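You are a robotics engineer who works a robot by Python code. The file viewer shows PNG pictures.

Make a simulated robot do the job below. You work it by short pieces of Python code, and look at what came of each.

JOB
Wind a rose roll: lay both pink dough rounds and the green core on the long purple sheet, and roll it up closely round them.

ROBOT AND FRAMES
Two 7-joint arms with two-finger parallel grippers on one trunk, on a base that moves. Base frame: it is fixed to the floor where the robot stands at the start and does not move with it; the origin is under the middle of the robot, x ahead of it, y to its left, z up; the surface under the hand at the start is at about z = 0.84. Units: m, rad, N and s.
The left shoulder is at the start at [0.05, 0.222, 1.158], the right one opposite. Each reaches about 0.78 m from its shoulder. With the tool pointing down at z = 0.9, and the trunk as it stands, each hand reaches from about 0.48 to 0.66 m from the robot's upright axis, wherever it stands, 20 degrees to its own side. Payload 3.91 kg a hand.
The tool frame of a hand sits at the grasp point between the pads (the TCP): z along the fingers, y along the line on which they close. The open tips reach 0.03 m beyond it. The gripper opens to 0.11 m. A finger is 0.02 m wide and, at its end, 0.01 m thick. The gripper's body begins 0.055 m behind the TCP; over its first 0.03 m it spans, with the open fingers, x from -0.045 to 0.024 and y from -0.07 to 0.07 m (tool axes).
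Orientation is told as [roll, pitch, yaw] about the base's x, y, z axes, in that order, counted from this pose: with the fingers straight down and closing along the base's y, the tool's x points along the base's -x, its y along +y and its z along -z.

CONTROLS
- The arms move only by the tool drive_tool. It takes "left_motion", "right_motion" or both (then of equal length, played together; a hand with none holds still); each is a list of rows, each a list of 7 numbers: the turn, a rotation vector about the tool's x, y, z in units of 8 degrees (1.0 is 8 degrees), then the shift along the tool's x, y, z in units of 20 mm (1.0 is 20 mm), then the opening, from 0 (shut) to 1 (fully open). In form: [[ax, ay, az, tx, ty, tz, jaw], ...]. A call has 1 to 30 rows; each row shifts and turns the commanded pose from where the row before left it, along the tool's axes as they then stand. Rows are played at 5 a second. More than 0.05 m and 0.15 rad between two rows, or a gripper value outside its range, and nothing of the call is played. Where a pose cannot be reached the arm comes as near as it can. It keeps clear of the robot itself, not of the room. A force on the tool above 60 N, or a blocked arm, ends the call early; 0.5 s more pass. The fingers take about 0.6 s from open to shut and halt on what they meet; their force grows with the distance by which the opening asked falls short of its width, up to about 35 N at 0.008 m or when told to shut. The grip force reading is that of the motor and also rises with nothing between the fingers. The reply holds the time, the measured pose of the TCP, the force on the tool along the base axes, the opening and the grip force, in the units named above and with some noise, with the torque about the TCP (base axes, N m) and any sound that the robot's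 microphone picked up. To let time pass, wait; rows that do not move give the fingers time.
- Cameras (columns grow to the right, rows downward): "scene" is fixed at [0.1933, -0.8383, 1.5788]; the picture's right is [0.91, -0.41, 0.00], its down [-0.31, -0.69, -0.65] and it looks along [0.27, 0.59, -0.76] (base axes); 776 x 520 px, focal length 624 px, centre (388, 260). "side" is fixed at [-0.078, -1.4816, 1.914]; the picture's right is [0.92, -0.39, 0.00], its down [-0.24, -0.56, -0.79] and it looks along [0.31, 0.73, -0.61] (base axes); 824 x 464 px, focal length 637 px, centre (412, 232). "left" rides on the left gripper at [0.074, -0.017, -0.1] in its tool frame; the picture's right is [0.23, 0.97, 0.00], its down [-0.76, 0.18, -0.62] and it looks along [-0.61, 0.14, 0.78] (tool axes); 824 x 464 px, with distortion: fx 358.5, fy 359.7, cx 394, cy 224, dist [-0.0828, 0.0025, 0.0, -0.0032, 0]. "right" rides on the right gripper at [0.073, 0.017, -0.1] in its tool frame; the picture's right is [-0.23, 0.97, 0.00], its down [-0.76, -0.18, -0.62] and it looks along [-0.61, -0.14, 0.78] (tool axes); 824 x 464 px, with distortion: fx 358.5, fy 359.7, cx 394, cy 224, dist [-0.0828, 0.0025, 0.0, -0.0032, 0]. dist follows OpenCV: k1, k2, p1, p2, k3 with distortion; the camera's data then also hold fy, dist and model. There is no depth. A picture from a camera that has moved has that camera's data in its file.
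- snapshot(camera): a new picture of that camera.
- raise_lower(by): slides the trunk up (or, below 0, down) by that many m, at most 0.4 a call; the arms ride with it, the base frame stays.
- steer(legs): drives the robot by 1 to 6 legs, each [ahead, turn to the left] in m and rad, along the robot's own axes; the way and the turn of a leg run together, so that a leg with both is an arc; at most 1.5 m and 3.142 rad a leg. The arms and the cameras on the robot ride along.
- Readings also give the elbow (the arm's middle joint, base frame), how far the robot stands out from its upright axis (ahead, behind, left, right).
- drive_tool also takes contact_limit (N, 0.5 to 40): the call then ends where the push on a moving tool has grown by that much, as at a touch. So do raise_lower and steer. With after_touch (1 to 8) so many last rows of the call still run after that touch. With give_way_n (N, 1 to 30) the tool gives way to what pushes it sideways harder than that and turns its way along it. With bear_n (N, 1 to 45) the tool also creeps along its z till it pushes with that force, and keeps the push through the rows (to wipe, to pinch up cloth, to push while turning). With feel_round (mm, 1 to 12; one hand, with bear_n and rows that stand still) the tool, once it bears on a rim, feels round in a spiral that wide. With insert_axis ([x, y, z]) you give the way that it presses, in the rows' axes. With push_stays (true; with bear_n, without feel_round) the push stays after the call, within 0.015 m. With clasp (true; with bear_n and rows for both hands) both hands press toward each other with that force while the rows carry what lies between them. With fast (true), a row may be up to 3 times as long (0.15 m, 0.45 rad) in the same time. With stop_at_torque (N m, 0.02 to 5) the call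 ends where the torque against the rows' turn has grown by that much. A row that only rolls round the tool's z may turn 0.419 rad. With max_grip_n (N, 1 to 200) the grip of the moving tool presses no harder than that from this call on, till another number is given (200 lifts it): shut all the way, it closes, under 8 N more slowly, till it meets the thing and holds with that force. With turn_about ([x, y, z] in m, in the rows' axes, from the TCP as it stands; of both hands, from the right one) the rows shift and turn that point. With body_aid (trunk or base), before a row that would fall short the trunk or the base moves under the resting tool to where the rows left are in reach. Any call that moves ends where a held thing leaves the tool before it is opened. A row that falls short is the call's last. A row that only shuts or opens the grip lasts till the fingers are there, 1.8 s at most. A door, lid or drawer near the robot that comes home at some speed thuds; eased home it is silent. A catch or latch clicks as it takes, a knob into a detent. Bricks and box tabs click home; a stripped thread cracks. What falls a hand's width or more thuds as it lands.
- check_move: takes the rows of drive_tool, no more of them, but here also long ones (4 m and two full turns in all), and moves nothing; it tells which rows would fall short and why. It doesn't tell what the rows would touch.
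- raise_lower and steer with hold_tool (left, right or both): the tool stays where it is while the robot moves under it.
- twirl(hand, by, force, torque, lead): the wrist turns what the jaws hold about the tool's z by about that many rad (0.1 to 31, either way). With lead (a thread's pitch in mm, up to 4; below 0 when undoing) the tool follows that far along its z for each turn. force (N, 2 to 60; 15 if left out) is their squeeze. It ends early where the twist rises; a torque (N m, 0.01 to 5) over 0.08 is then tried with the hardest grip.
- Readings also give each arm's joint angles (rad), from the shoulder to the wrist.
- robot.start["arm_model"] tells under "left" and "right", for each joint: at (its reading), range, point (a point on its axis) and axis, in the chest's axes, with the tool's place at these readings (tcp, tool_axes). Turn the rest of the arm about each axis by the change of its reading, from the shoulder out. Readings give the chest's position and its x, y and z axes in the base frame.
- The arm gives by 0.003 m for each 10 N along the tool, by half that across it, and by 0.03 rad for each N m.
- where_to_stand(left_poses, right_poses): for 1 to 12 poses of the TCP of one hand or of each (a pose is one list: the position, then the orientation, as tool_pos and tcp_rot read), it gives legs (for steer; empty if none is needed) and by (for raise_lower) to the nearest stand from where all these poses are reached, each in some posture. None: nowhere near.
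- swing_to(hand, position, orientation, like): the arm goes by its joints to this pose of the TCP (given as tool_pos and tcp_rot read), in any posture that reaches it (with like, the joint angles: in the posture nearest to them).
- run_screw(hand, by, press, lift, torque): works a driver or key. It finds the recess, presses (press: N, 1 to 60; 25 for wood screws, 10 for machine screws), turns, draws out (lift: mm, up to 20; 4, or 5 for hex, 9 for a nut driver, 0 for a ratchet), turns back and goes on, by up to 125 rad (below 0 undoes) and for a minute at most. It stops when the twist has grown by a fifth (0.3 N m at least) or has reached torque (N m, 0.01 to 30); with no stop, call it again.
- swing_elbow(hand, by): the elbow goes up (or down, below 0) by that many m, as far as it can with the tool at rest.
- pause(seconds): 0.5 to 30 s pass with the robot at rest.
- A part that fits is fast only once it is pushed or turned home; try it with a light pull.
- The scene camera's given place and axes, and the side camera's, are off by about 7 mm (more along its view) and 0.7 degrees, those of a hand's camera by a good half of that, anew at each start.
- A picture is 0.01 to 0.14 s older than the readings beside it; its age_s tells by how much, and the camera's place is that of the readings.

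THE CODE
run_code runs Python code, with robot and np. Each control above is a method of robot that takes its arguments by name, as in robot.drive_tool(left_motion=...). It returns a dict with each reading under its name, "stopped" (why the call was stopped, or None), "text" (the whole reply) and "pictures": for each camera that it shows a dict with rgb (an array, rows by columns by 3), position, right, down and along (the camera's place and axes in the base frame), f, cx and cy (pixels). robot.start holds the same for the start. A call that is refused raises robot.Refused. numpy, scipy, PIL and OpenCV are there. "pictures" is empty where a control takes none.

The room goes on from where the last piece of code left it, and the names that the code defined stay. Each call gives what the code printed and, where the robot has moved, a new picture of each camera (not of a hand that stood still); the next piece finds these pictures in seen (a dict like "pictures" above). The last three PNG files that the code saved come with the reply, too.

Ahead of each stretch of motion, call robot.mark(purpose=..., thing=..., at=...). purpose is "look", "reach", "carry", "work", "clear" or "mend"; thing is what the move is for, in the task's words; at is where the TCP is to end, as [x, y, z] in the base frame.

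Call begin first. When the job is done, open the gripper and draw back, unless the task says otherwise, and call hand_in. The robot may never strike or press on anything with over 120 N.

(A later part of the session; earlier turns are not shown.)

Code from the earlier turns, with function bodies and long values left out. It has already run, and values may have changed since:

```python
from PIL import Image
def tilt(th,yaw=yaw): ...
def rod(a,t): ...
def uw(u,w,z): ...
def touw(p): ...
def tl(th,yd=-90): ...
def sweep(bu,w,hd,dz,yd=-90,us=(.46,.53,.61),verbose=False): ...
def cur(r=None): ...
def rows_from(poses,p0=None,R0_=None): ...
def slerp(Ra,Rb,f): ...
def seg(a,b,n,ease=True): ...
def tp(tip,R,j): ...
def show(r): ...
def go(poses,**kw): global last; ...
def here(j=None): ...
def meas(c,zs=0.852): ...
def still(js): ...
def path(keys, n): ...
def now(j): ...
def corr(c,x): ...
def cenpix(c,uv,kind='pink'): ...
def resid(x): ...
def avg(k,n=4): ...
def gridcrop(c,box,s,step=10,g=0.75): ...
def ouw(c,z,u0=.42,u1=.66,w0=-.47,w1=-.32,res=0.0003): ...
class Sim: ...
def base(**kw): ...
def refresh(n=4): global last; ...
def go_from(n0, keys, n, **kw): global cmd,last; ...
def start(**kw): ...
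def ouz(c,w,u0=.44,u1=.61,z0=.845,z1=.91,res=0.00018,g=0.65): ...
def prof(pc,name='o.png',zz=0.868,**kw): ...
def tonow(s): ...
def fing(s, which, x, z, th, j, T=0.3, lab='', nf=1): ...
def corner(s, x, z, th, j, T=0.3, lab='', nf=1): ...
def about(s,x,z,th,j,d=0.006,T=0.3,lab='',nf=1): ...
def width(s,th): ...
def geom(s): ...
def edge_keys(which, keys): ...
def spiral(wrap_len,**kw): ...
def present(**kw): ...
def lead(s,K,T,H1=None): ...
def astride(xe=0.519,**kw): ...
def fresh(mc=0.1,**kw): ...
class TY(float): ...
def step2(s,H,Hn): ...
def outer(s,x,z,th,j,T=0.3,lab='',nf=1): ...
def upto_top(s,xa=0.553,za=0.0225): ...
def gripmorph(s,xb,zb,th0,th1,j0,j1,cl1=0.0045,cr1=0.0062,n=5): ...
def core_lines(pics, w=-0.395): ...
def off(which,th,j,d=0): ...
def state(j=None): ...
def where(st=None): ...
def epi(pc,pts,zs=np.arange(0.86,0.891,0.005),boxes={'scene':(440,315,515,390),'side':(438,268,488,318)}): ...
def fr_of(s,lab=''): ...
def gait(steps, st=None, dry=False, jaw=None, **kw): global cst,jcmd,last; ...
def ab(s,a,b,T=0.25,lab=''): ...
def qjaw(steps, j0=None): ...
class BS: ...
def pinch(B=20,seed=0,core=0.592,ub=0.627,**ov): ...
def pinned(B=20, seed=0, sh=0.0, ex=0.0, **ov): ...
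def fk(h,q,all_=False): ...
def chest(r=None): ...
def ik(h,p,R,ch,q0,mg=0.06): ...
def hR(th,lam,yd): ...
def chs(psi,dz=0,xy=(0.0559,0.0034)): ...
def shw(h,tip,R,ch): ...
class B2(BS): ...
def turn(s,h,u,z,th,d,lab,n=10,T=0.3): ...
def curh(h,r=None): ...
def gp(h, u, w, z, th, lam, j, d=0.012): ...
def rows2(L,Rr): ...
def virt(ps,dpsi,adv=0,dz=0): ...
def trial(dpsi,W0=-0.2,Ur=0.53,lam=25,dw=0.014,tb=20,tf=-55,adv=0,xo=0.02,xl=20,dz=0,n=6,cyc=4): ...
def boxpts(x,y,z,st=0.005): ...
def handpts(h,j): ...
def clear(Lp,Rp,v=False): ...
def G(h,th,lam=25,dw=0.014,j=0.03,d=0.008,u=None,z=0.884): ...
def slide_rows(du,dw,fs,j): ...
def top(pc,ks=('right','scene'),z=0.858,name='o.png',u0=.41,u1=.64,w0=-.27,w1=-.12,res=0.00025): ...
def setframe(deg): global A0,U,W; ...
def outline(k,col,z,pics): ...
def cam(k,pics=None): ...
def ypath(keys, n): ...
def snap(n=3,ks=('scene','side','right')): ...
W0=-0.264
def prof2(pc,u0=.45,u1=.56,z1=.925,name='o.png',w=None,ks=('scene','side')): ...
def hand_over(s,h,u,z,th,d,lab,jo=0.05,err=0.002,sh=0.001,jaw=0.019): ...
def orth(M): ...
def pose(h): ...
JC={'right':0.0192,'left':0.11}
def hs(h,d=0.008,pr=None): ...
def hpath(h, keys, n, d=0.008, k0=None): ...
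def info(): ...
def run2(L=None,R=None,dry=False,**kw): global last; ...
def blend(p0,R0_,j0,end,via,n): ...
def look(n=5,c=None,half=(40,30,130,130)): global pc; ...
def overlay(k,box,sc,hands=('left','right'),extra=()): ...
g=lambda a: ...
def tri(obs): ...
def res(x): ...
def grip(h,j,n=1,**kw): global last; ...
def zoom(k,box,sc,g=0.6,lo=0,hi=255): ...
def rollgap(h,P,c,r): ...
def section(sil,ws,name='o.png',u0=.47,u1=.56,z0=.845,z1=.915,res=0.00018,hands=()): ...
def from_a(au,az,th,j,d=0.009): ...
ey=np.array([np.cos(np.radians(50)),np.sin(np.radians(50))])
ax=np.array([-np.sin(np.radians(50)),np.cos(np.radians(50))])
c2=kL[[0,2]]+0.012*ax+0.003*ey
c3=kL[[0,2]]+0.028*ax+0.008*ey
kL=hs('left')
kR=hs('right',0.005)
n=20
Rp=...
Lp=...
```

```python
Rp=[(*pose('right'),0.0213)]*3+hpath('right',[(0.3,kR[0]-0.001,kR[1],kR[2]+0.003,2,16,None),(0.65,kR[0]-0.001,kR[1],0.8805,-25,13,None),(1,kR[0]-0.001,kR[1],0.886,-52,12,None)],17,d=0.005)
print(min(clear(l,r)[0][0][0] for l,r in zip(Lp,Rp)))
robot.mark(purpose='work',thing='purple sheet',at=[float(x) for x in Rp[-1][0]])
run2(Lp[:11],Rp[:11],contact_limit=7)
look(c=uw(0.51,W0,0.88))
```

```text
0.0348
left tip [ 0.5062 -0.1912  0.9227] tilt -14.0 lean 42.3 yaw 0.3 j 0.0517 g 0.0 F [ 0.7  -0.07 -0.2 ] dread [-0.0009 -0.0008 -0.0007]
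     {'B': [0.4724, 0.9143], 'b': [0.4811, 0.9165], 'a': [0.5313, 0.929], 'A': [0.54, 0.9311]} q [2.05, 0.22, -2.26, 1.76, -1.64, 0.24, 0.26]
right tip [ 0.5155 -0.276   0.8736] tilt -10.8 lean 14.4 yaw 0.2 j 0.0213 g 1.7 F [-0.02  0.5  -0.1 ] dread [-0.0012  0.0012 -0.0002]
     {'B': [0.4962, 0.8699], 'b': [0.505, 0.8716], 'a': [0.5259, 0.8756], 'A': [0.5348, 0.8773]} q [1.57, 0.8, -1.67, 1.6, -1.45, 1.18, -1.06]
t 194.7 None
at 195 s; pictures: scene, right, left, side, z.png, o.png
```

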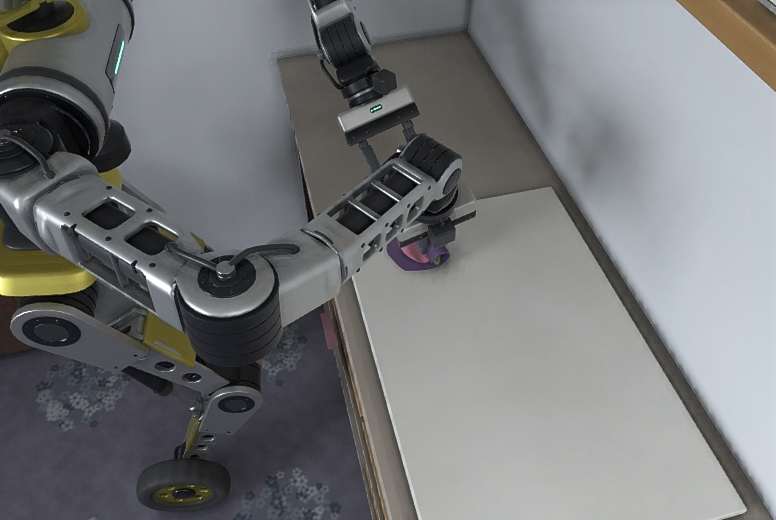

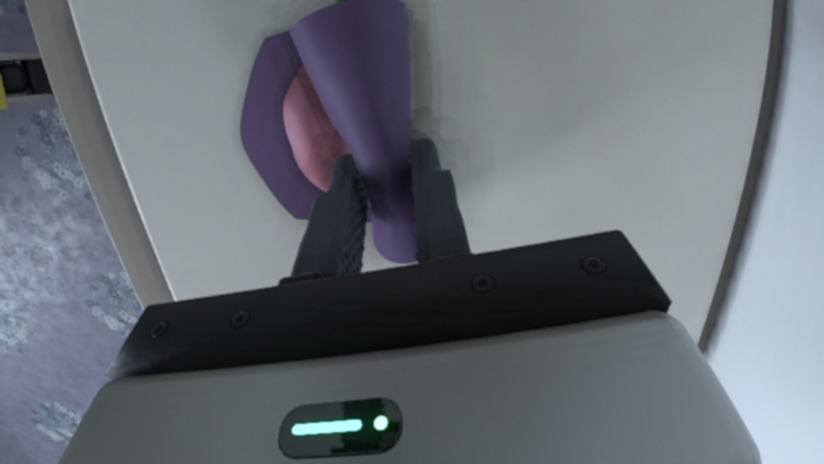

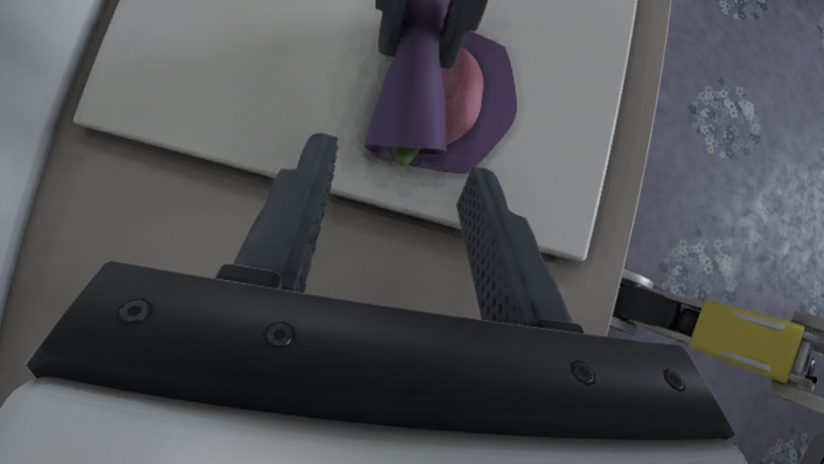

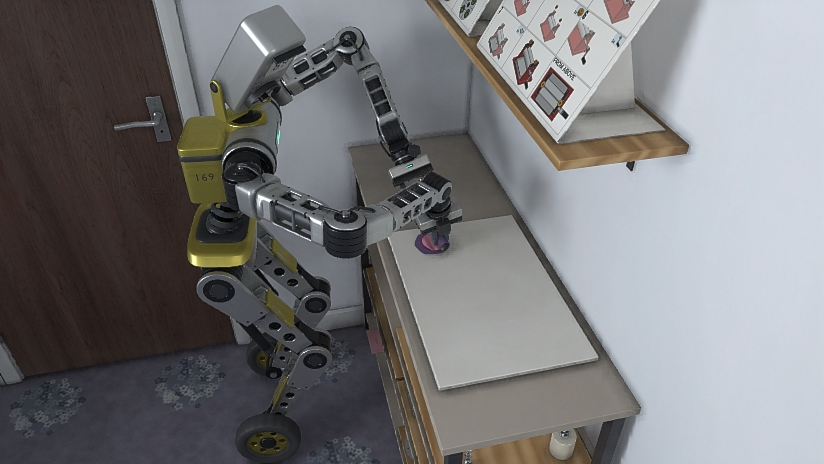

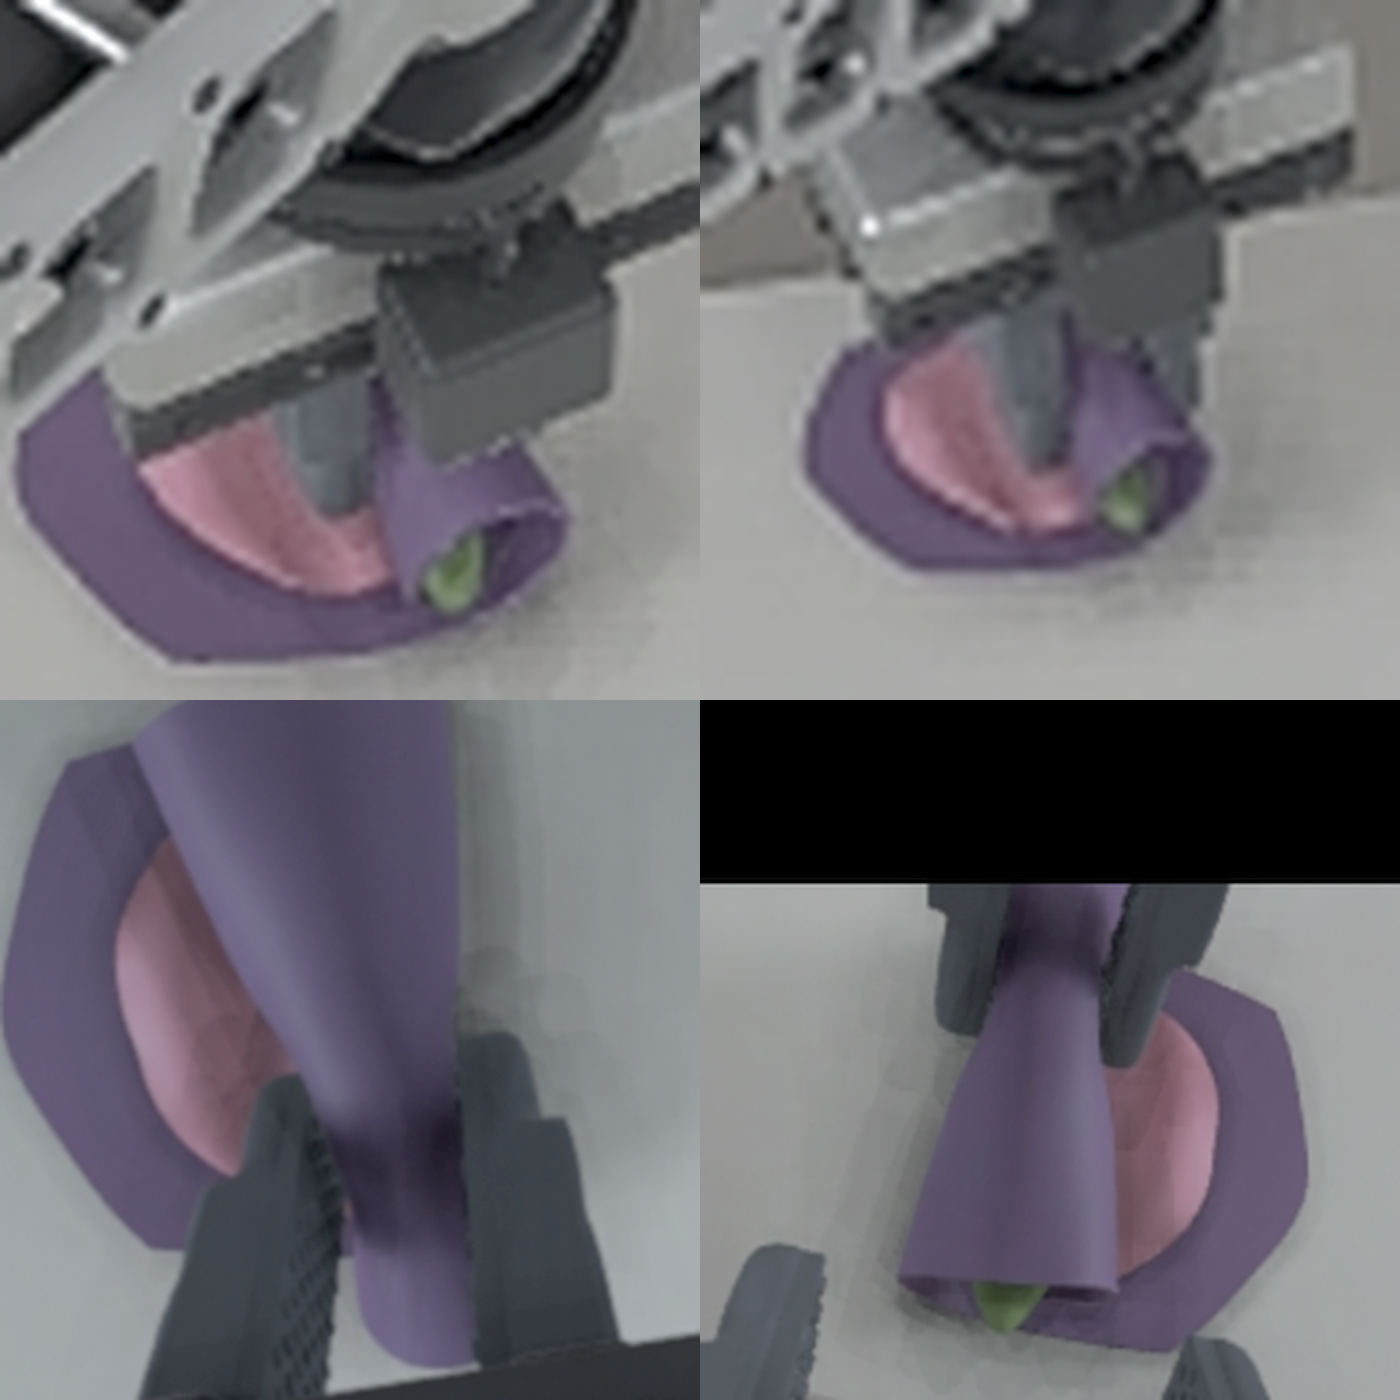

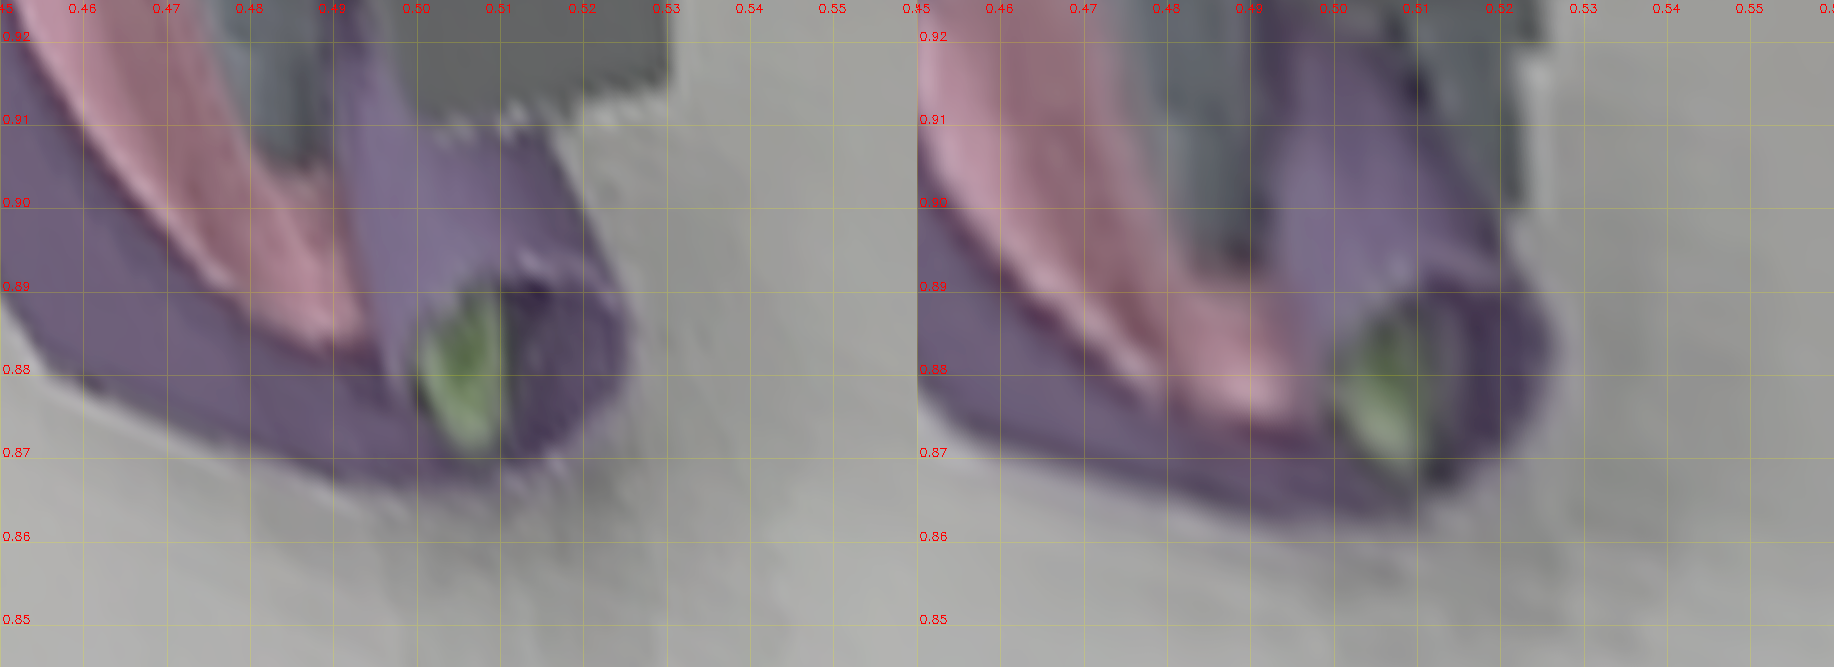

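```python
pc=snap(6,('scene','side','right','left'))
Image.fromarray(np.vstack([np.hstack([ouw(cam(k,pc),z,u0=.42,u1=.56,w0=-.33,w1=-.19,res=0.0002) for k in ks]) for ks,z in ((('left','right'),0.855),(('left','right'),0.877))])).save('o.png')
Image.fromarray(np.hstack([zoom('left',(350,0,530,180),5,0.8,15,160),zoom('right',(240,0,420,180),5,0.8,15,140)])).save('a.png')
Image.fromarray(np.hstack([zoom('scene',(415,235,460,275),20,0.8,30,180),zoom('side',(420,225,460,265),20,0.8,30,180)])).save('b.png')
```

```text
at 195 s; pictures: o.png, a.png, b.png
```

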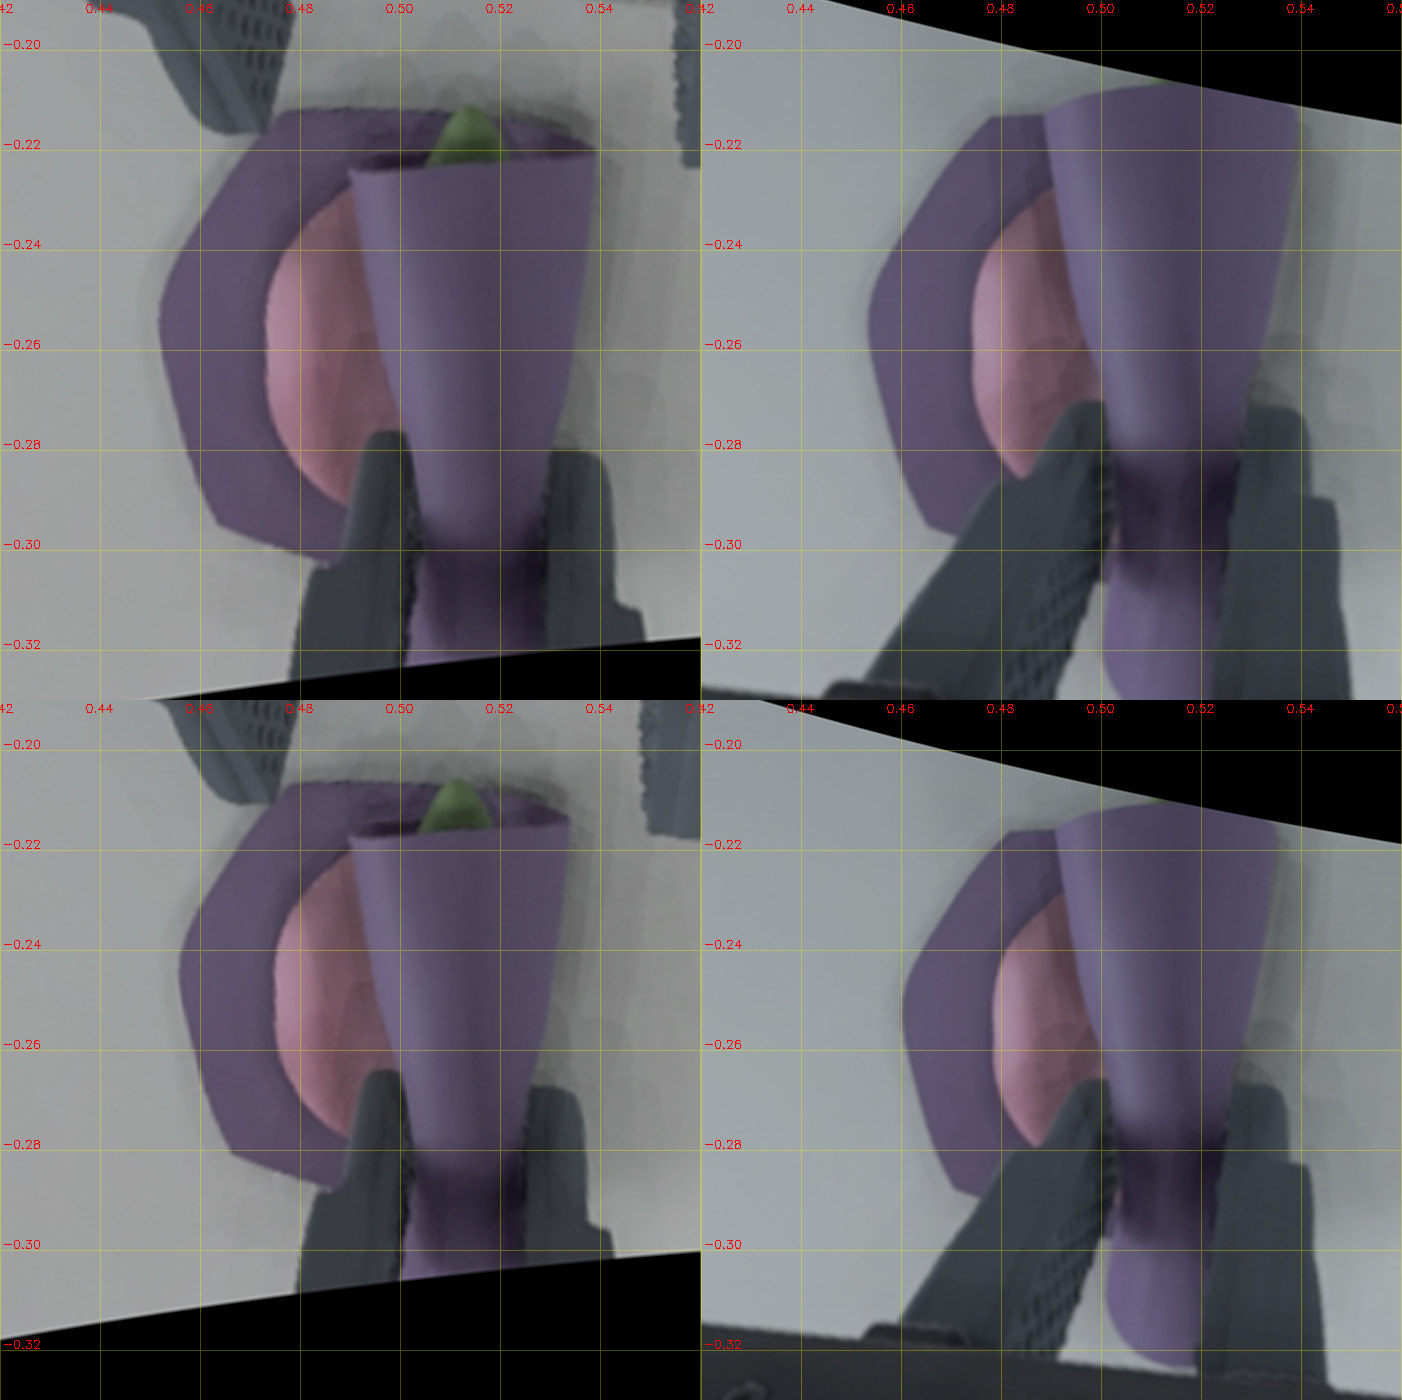

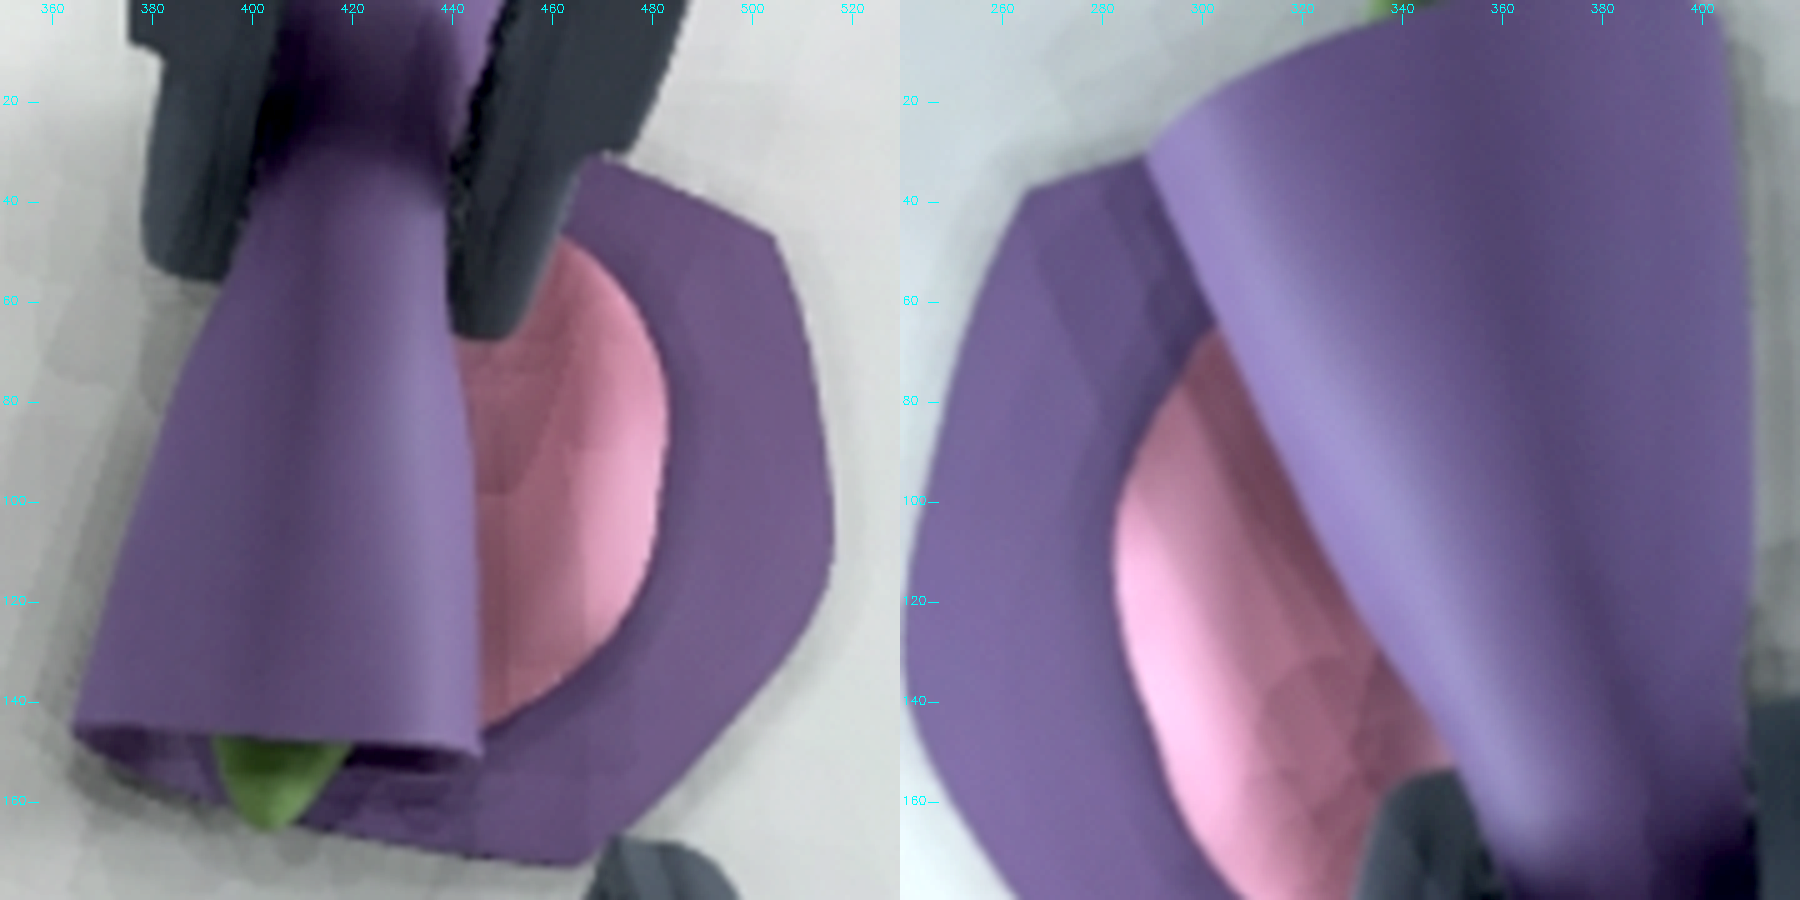

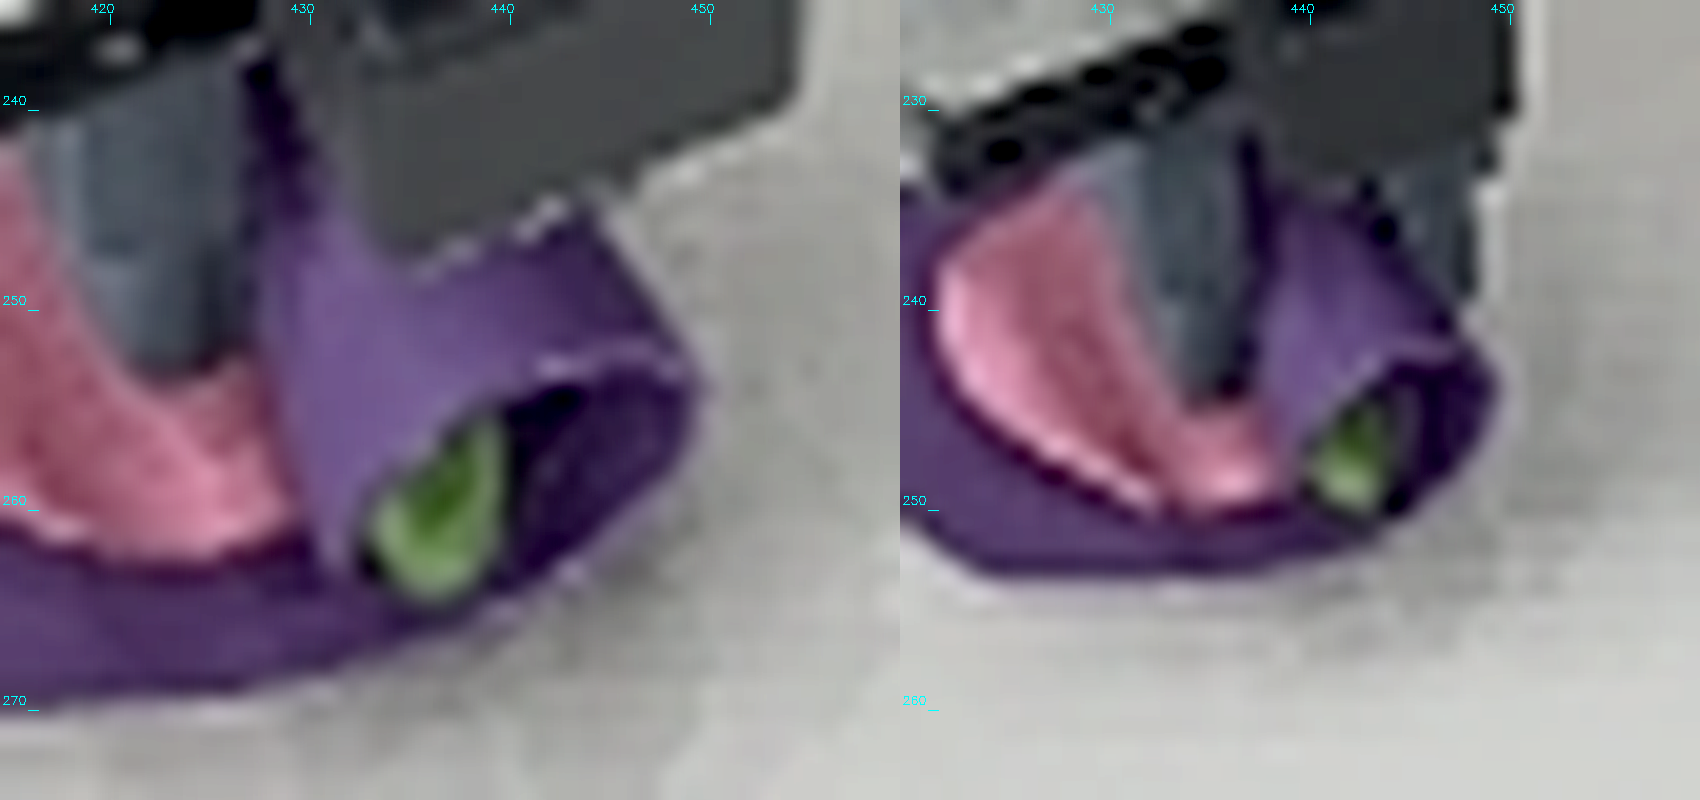

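```python
run2(Lp[11:],Rp[11:],contact_limit=7)
look(c=uw(0.51,W0,0.885))
```

```text
left tip [ 0.5155 -0.2089  0.9083] tilt 18.3 lean 28.1 yaw -0.3 j 0.0517 g 0.1 F [-0.3   0.09  1.  ] dread [-0.0009  0.0006  0.0004]
     {'B': [0.4824, 0.9192], 'b': [0.4909, 0.9164], 'a': [0.54, 0.9001], 'A': [0.5485, 0.8973]} q [1.67, 0.09, -1.83, 1.06, -0.84, 1.09, -0.49]
right tip [ 0.5171 -0.2747  0.8812] tilt -51.8 lean 11.7 yaw 0.0 j 0.0213 g 1.6 F [-0.52  0.48 -0.2 ] dread [0.0004 0.0008 0.0014]
     {'B': [0.5049, 0.8657], 'b': [0.5105, 0.8728], 'a': [0.5237, 0.8895], 'A': [0.5292, 0.8966]} q [1.36, 1.11, -1.67, 2.1, -2.53, 0.66, -0.46]
t 197.1 None
at 197 s; pictures: scene, right, left, side, z.png, o.png
```

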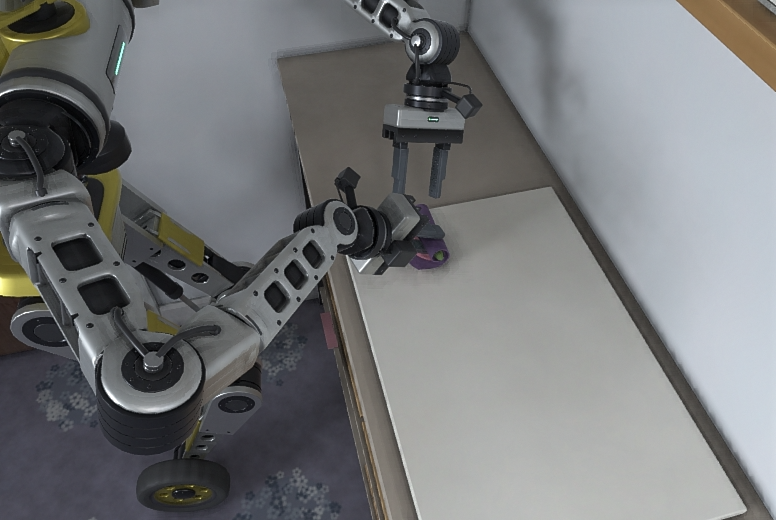

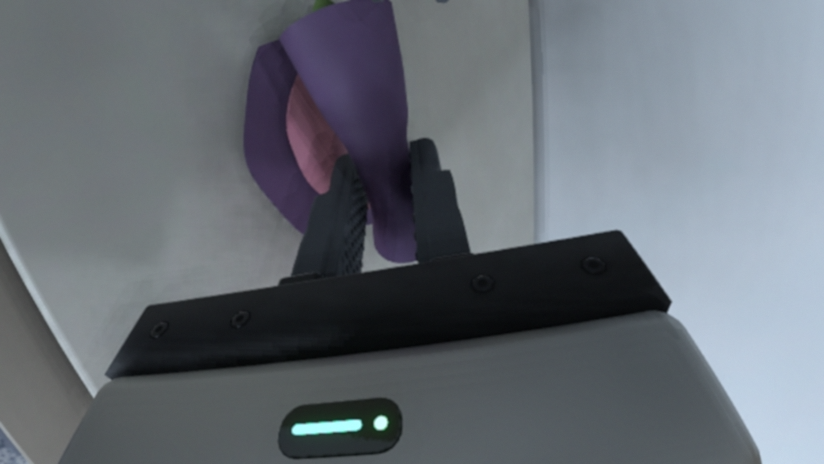

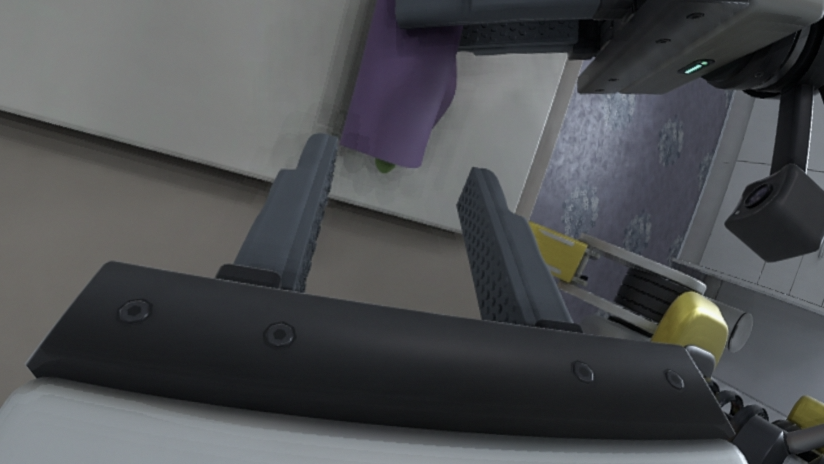

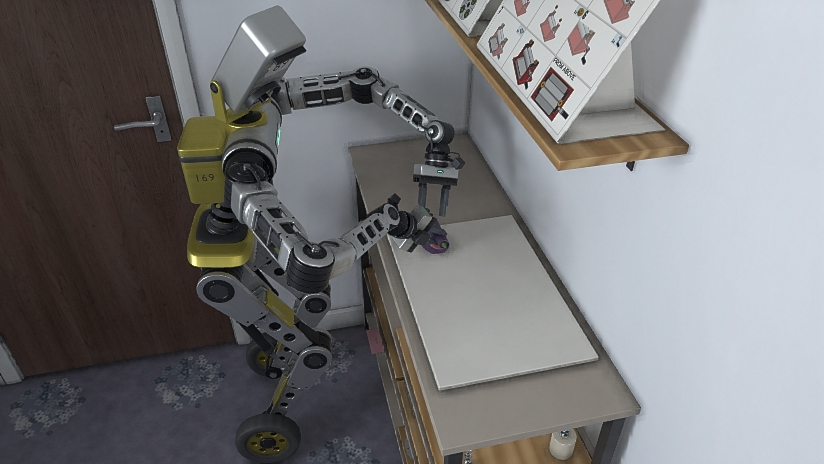

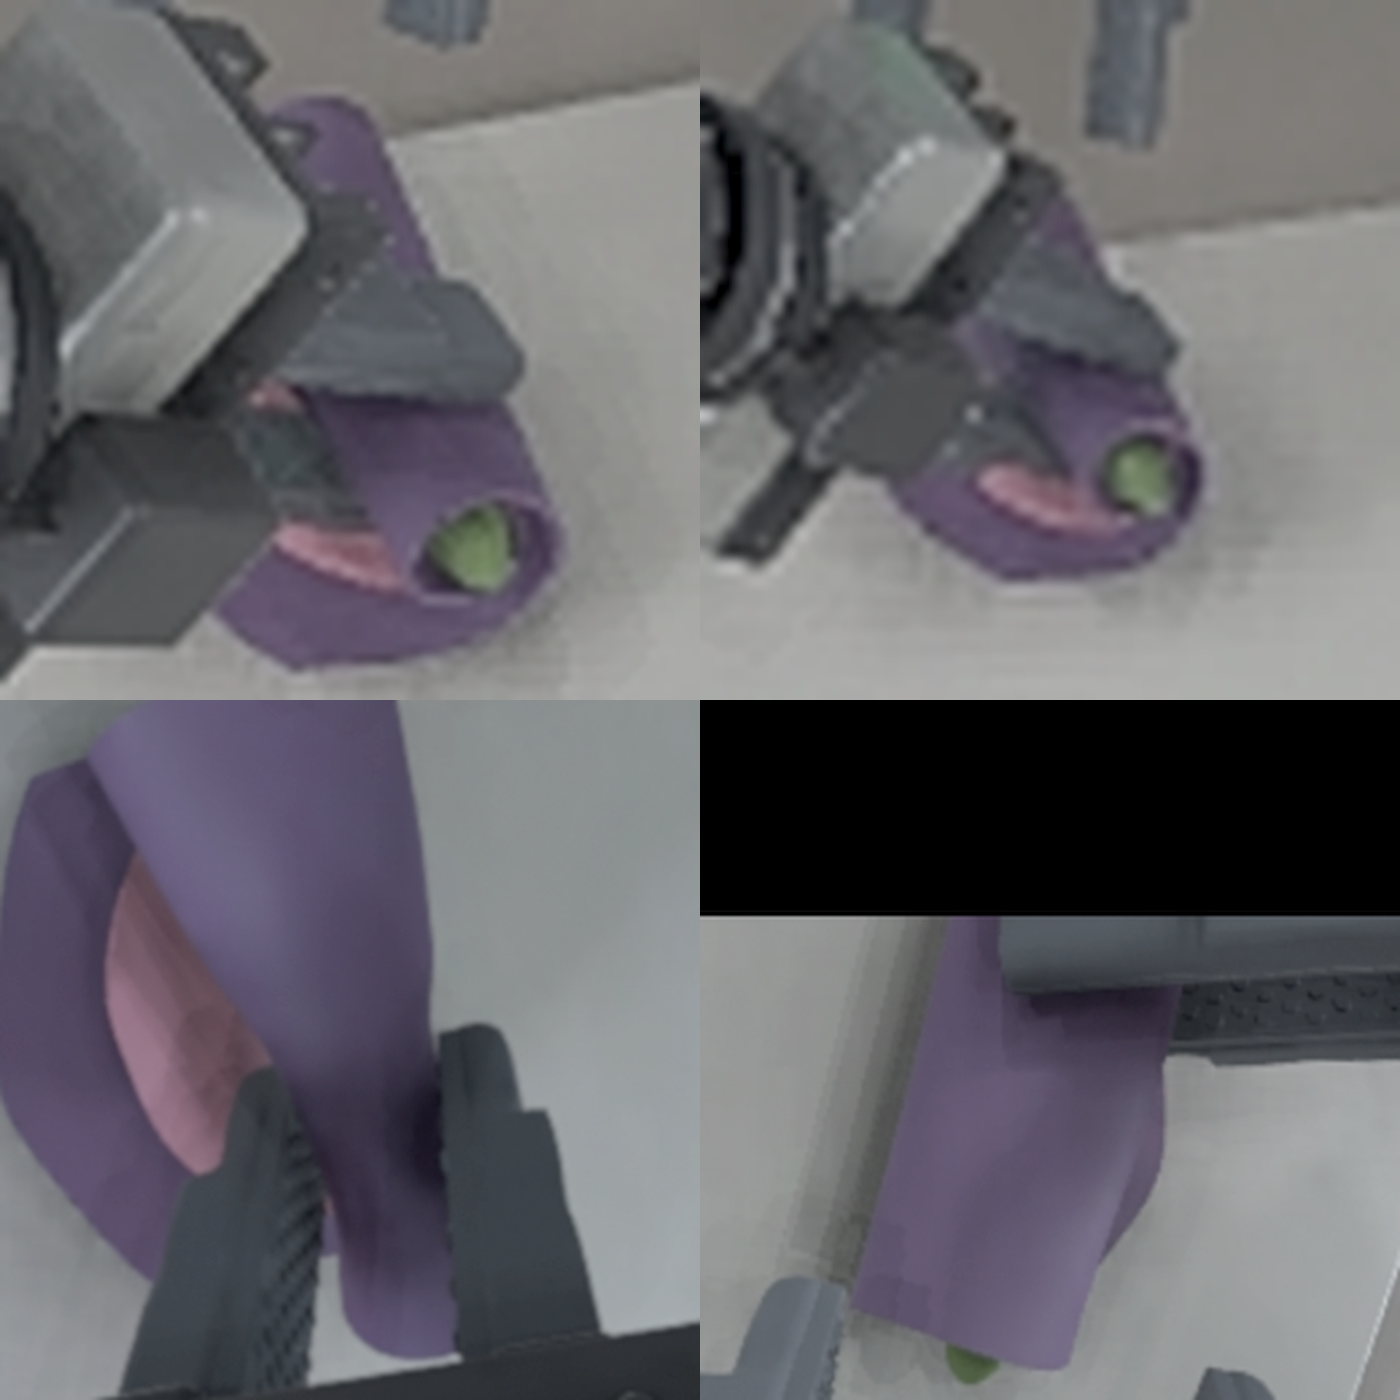

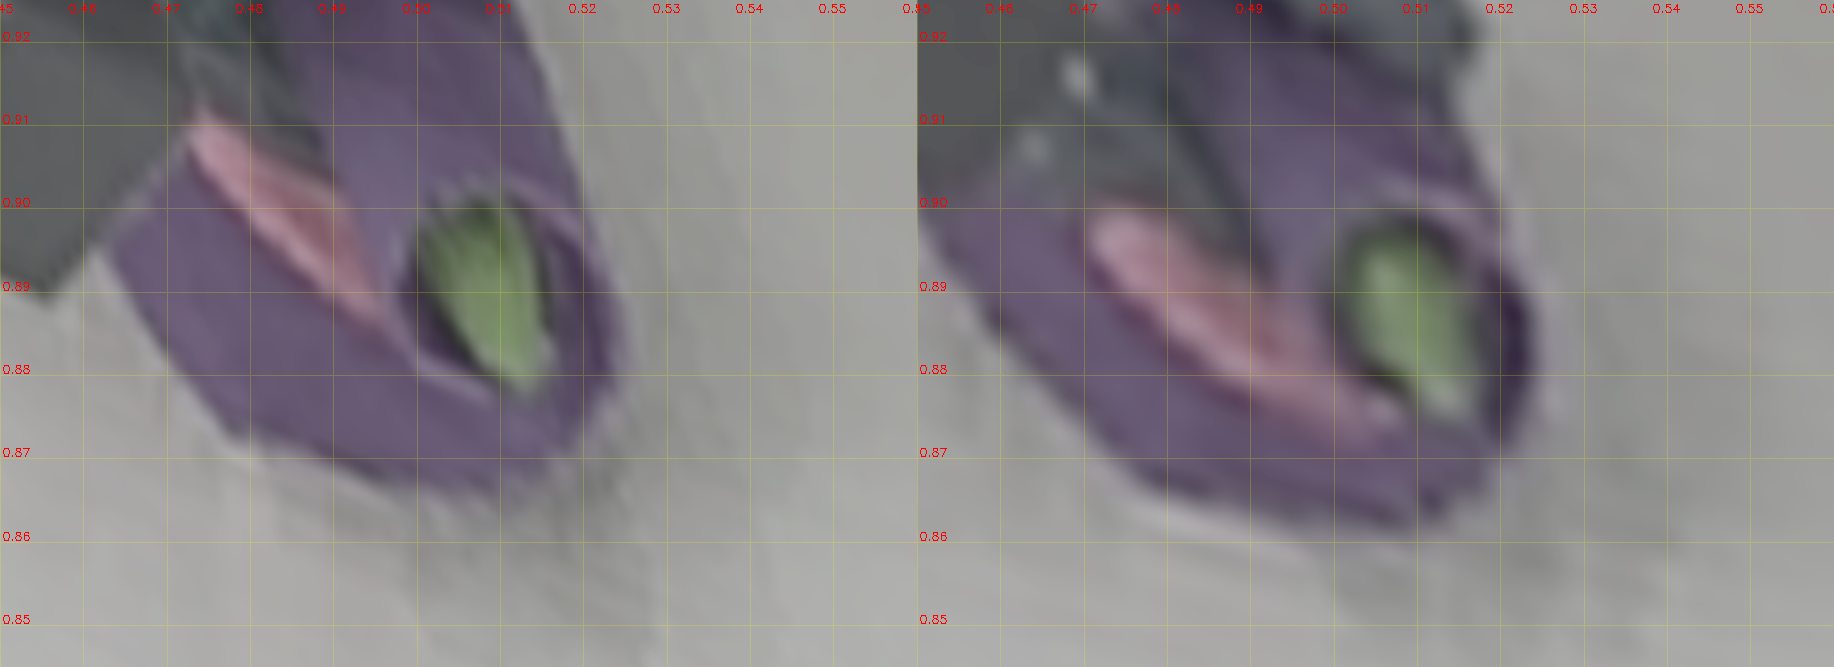

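```python
pc=snap(6,('scene','side','right','left'))
Image.fromarray(np.vstack([np.hstack([ouw(cam(k,pc),z,u0=.42,u1=.56,w0=-.33,w1=-.19,res=0.0002) for k in ks]) for ks,z in ((('left','right'),0.855),(('left','right'),0.877))])).save('o.png')
Image.fromarray(np.hstack([zoom('left',(320,0,500,180),5,0.8,15,160),zoom('right',(240,0,420,180),5,0.8,15,140)])).save('a.png')
```

```text
at 197 s; pictures: o.png, a.png
```

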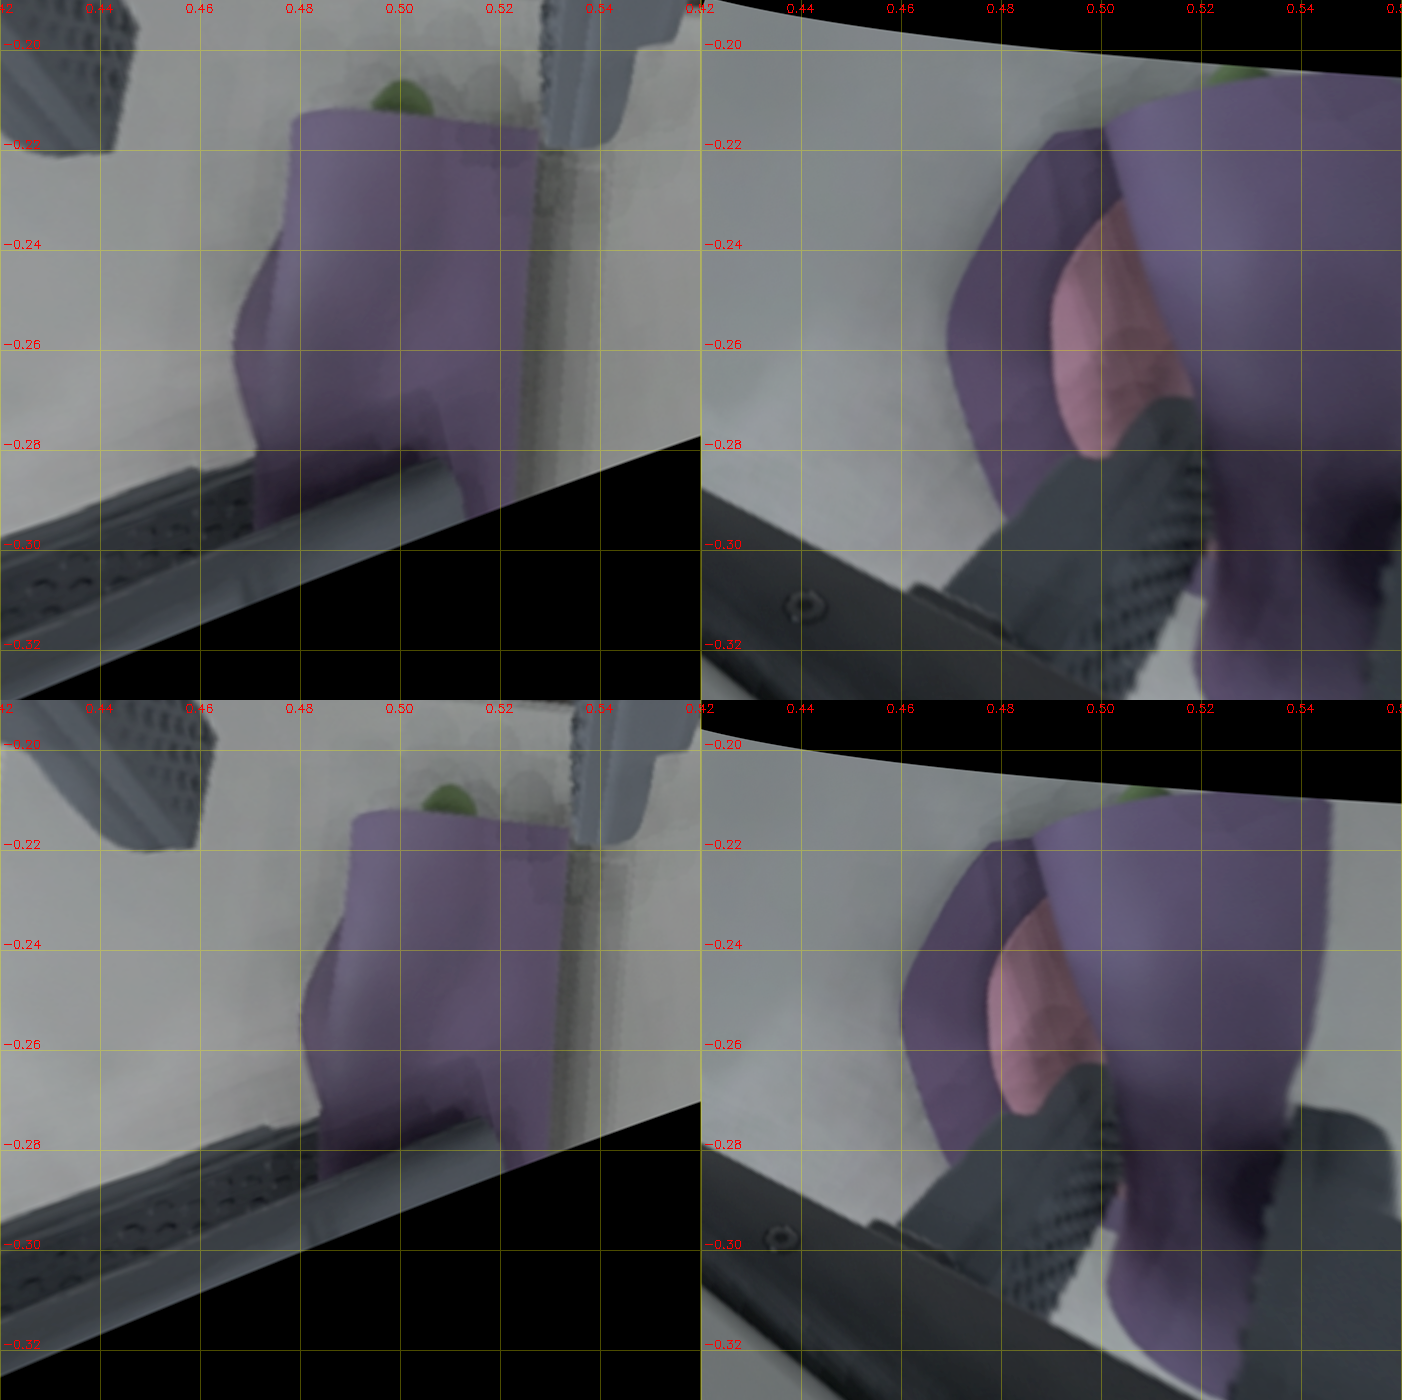

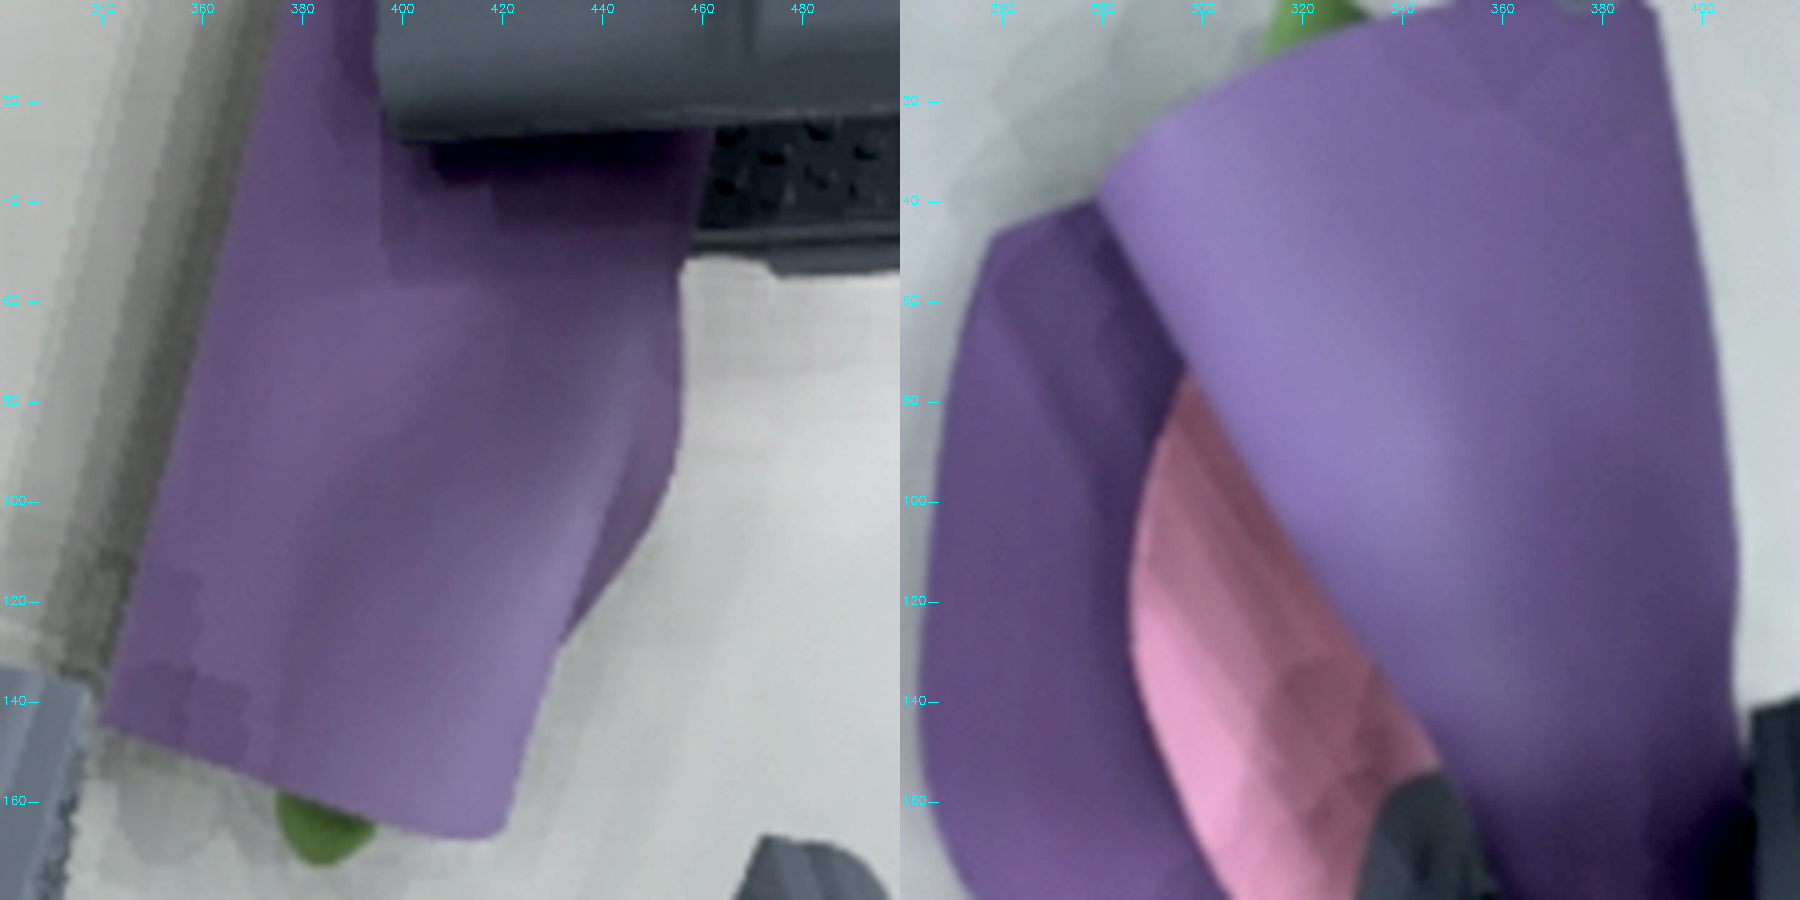

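```python
Image.fromarray(zoom('scene',(400,195,460,275),14,0.8,30,180)).save('a.png')
section([('left',[(376,0),(365,50),(352,100),(340,143)]),('left',[(462,25),(455,58),(445,90),(433,125),(421,164)]),
 ('right',[(279,38),(297,72),(322,115),(348,153)]),('right',[(391,3),(400,55),(407,110),(407,150)]),('scene',[(429,208),(436,228),(444,244),(449,254)])],(-.222,-.235,-.245,-.255))
print(tri([(cam('left',pc),(385,166)),(cam('right',pc),(321,3))]))
```

```text
(array([ 0.5088, -0.2091,  0.876 ]), [array([-0.2,  2.1]), array([0.9, 3. ])])
at 197 s; pictures: a.png, o.png
```

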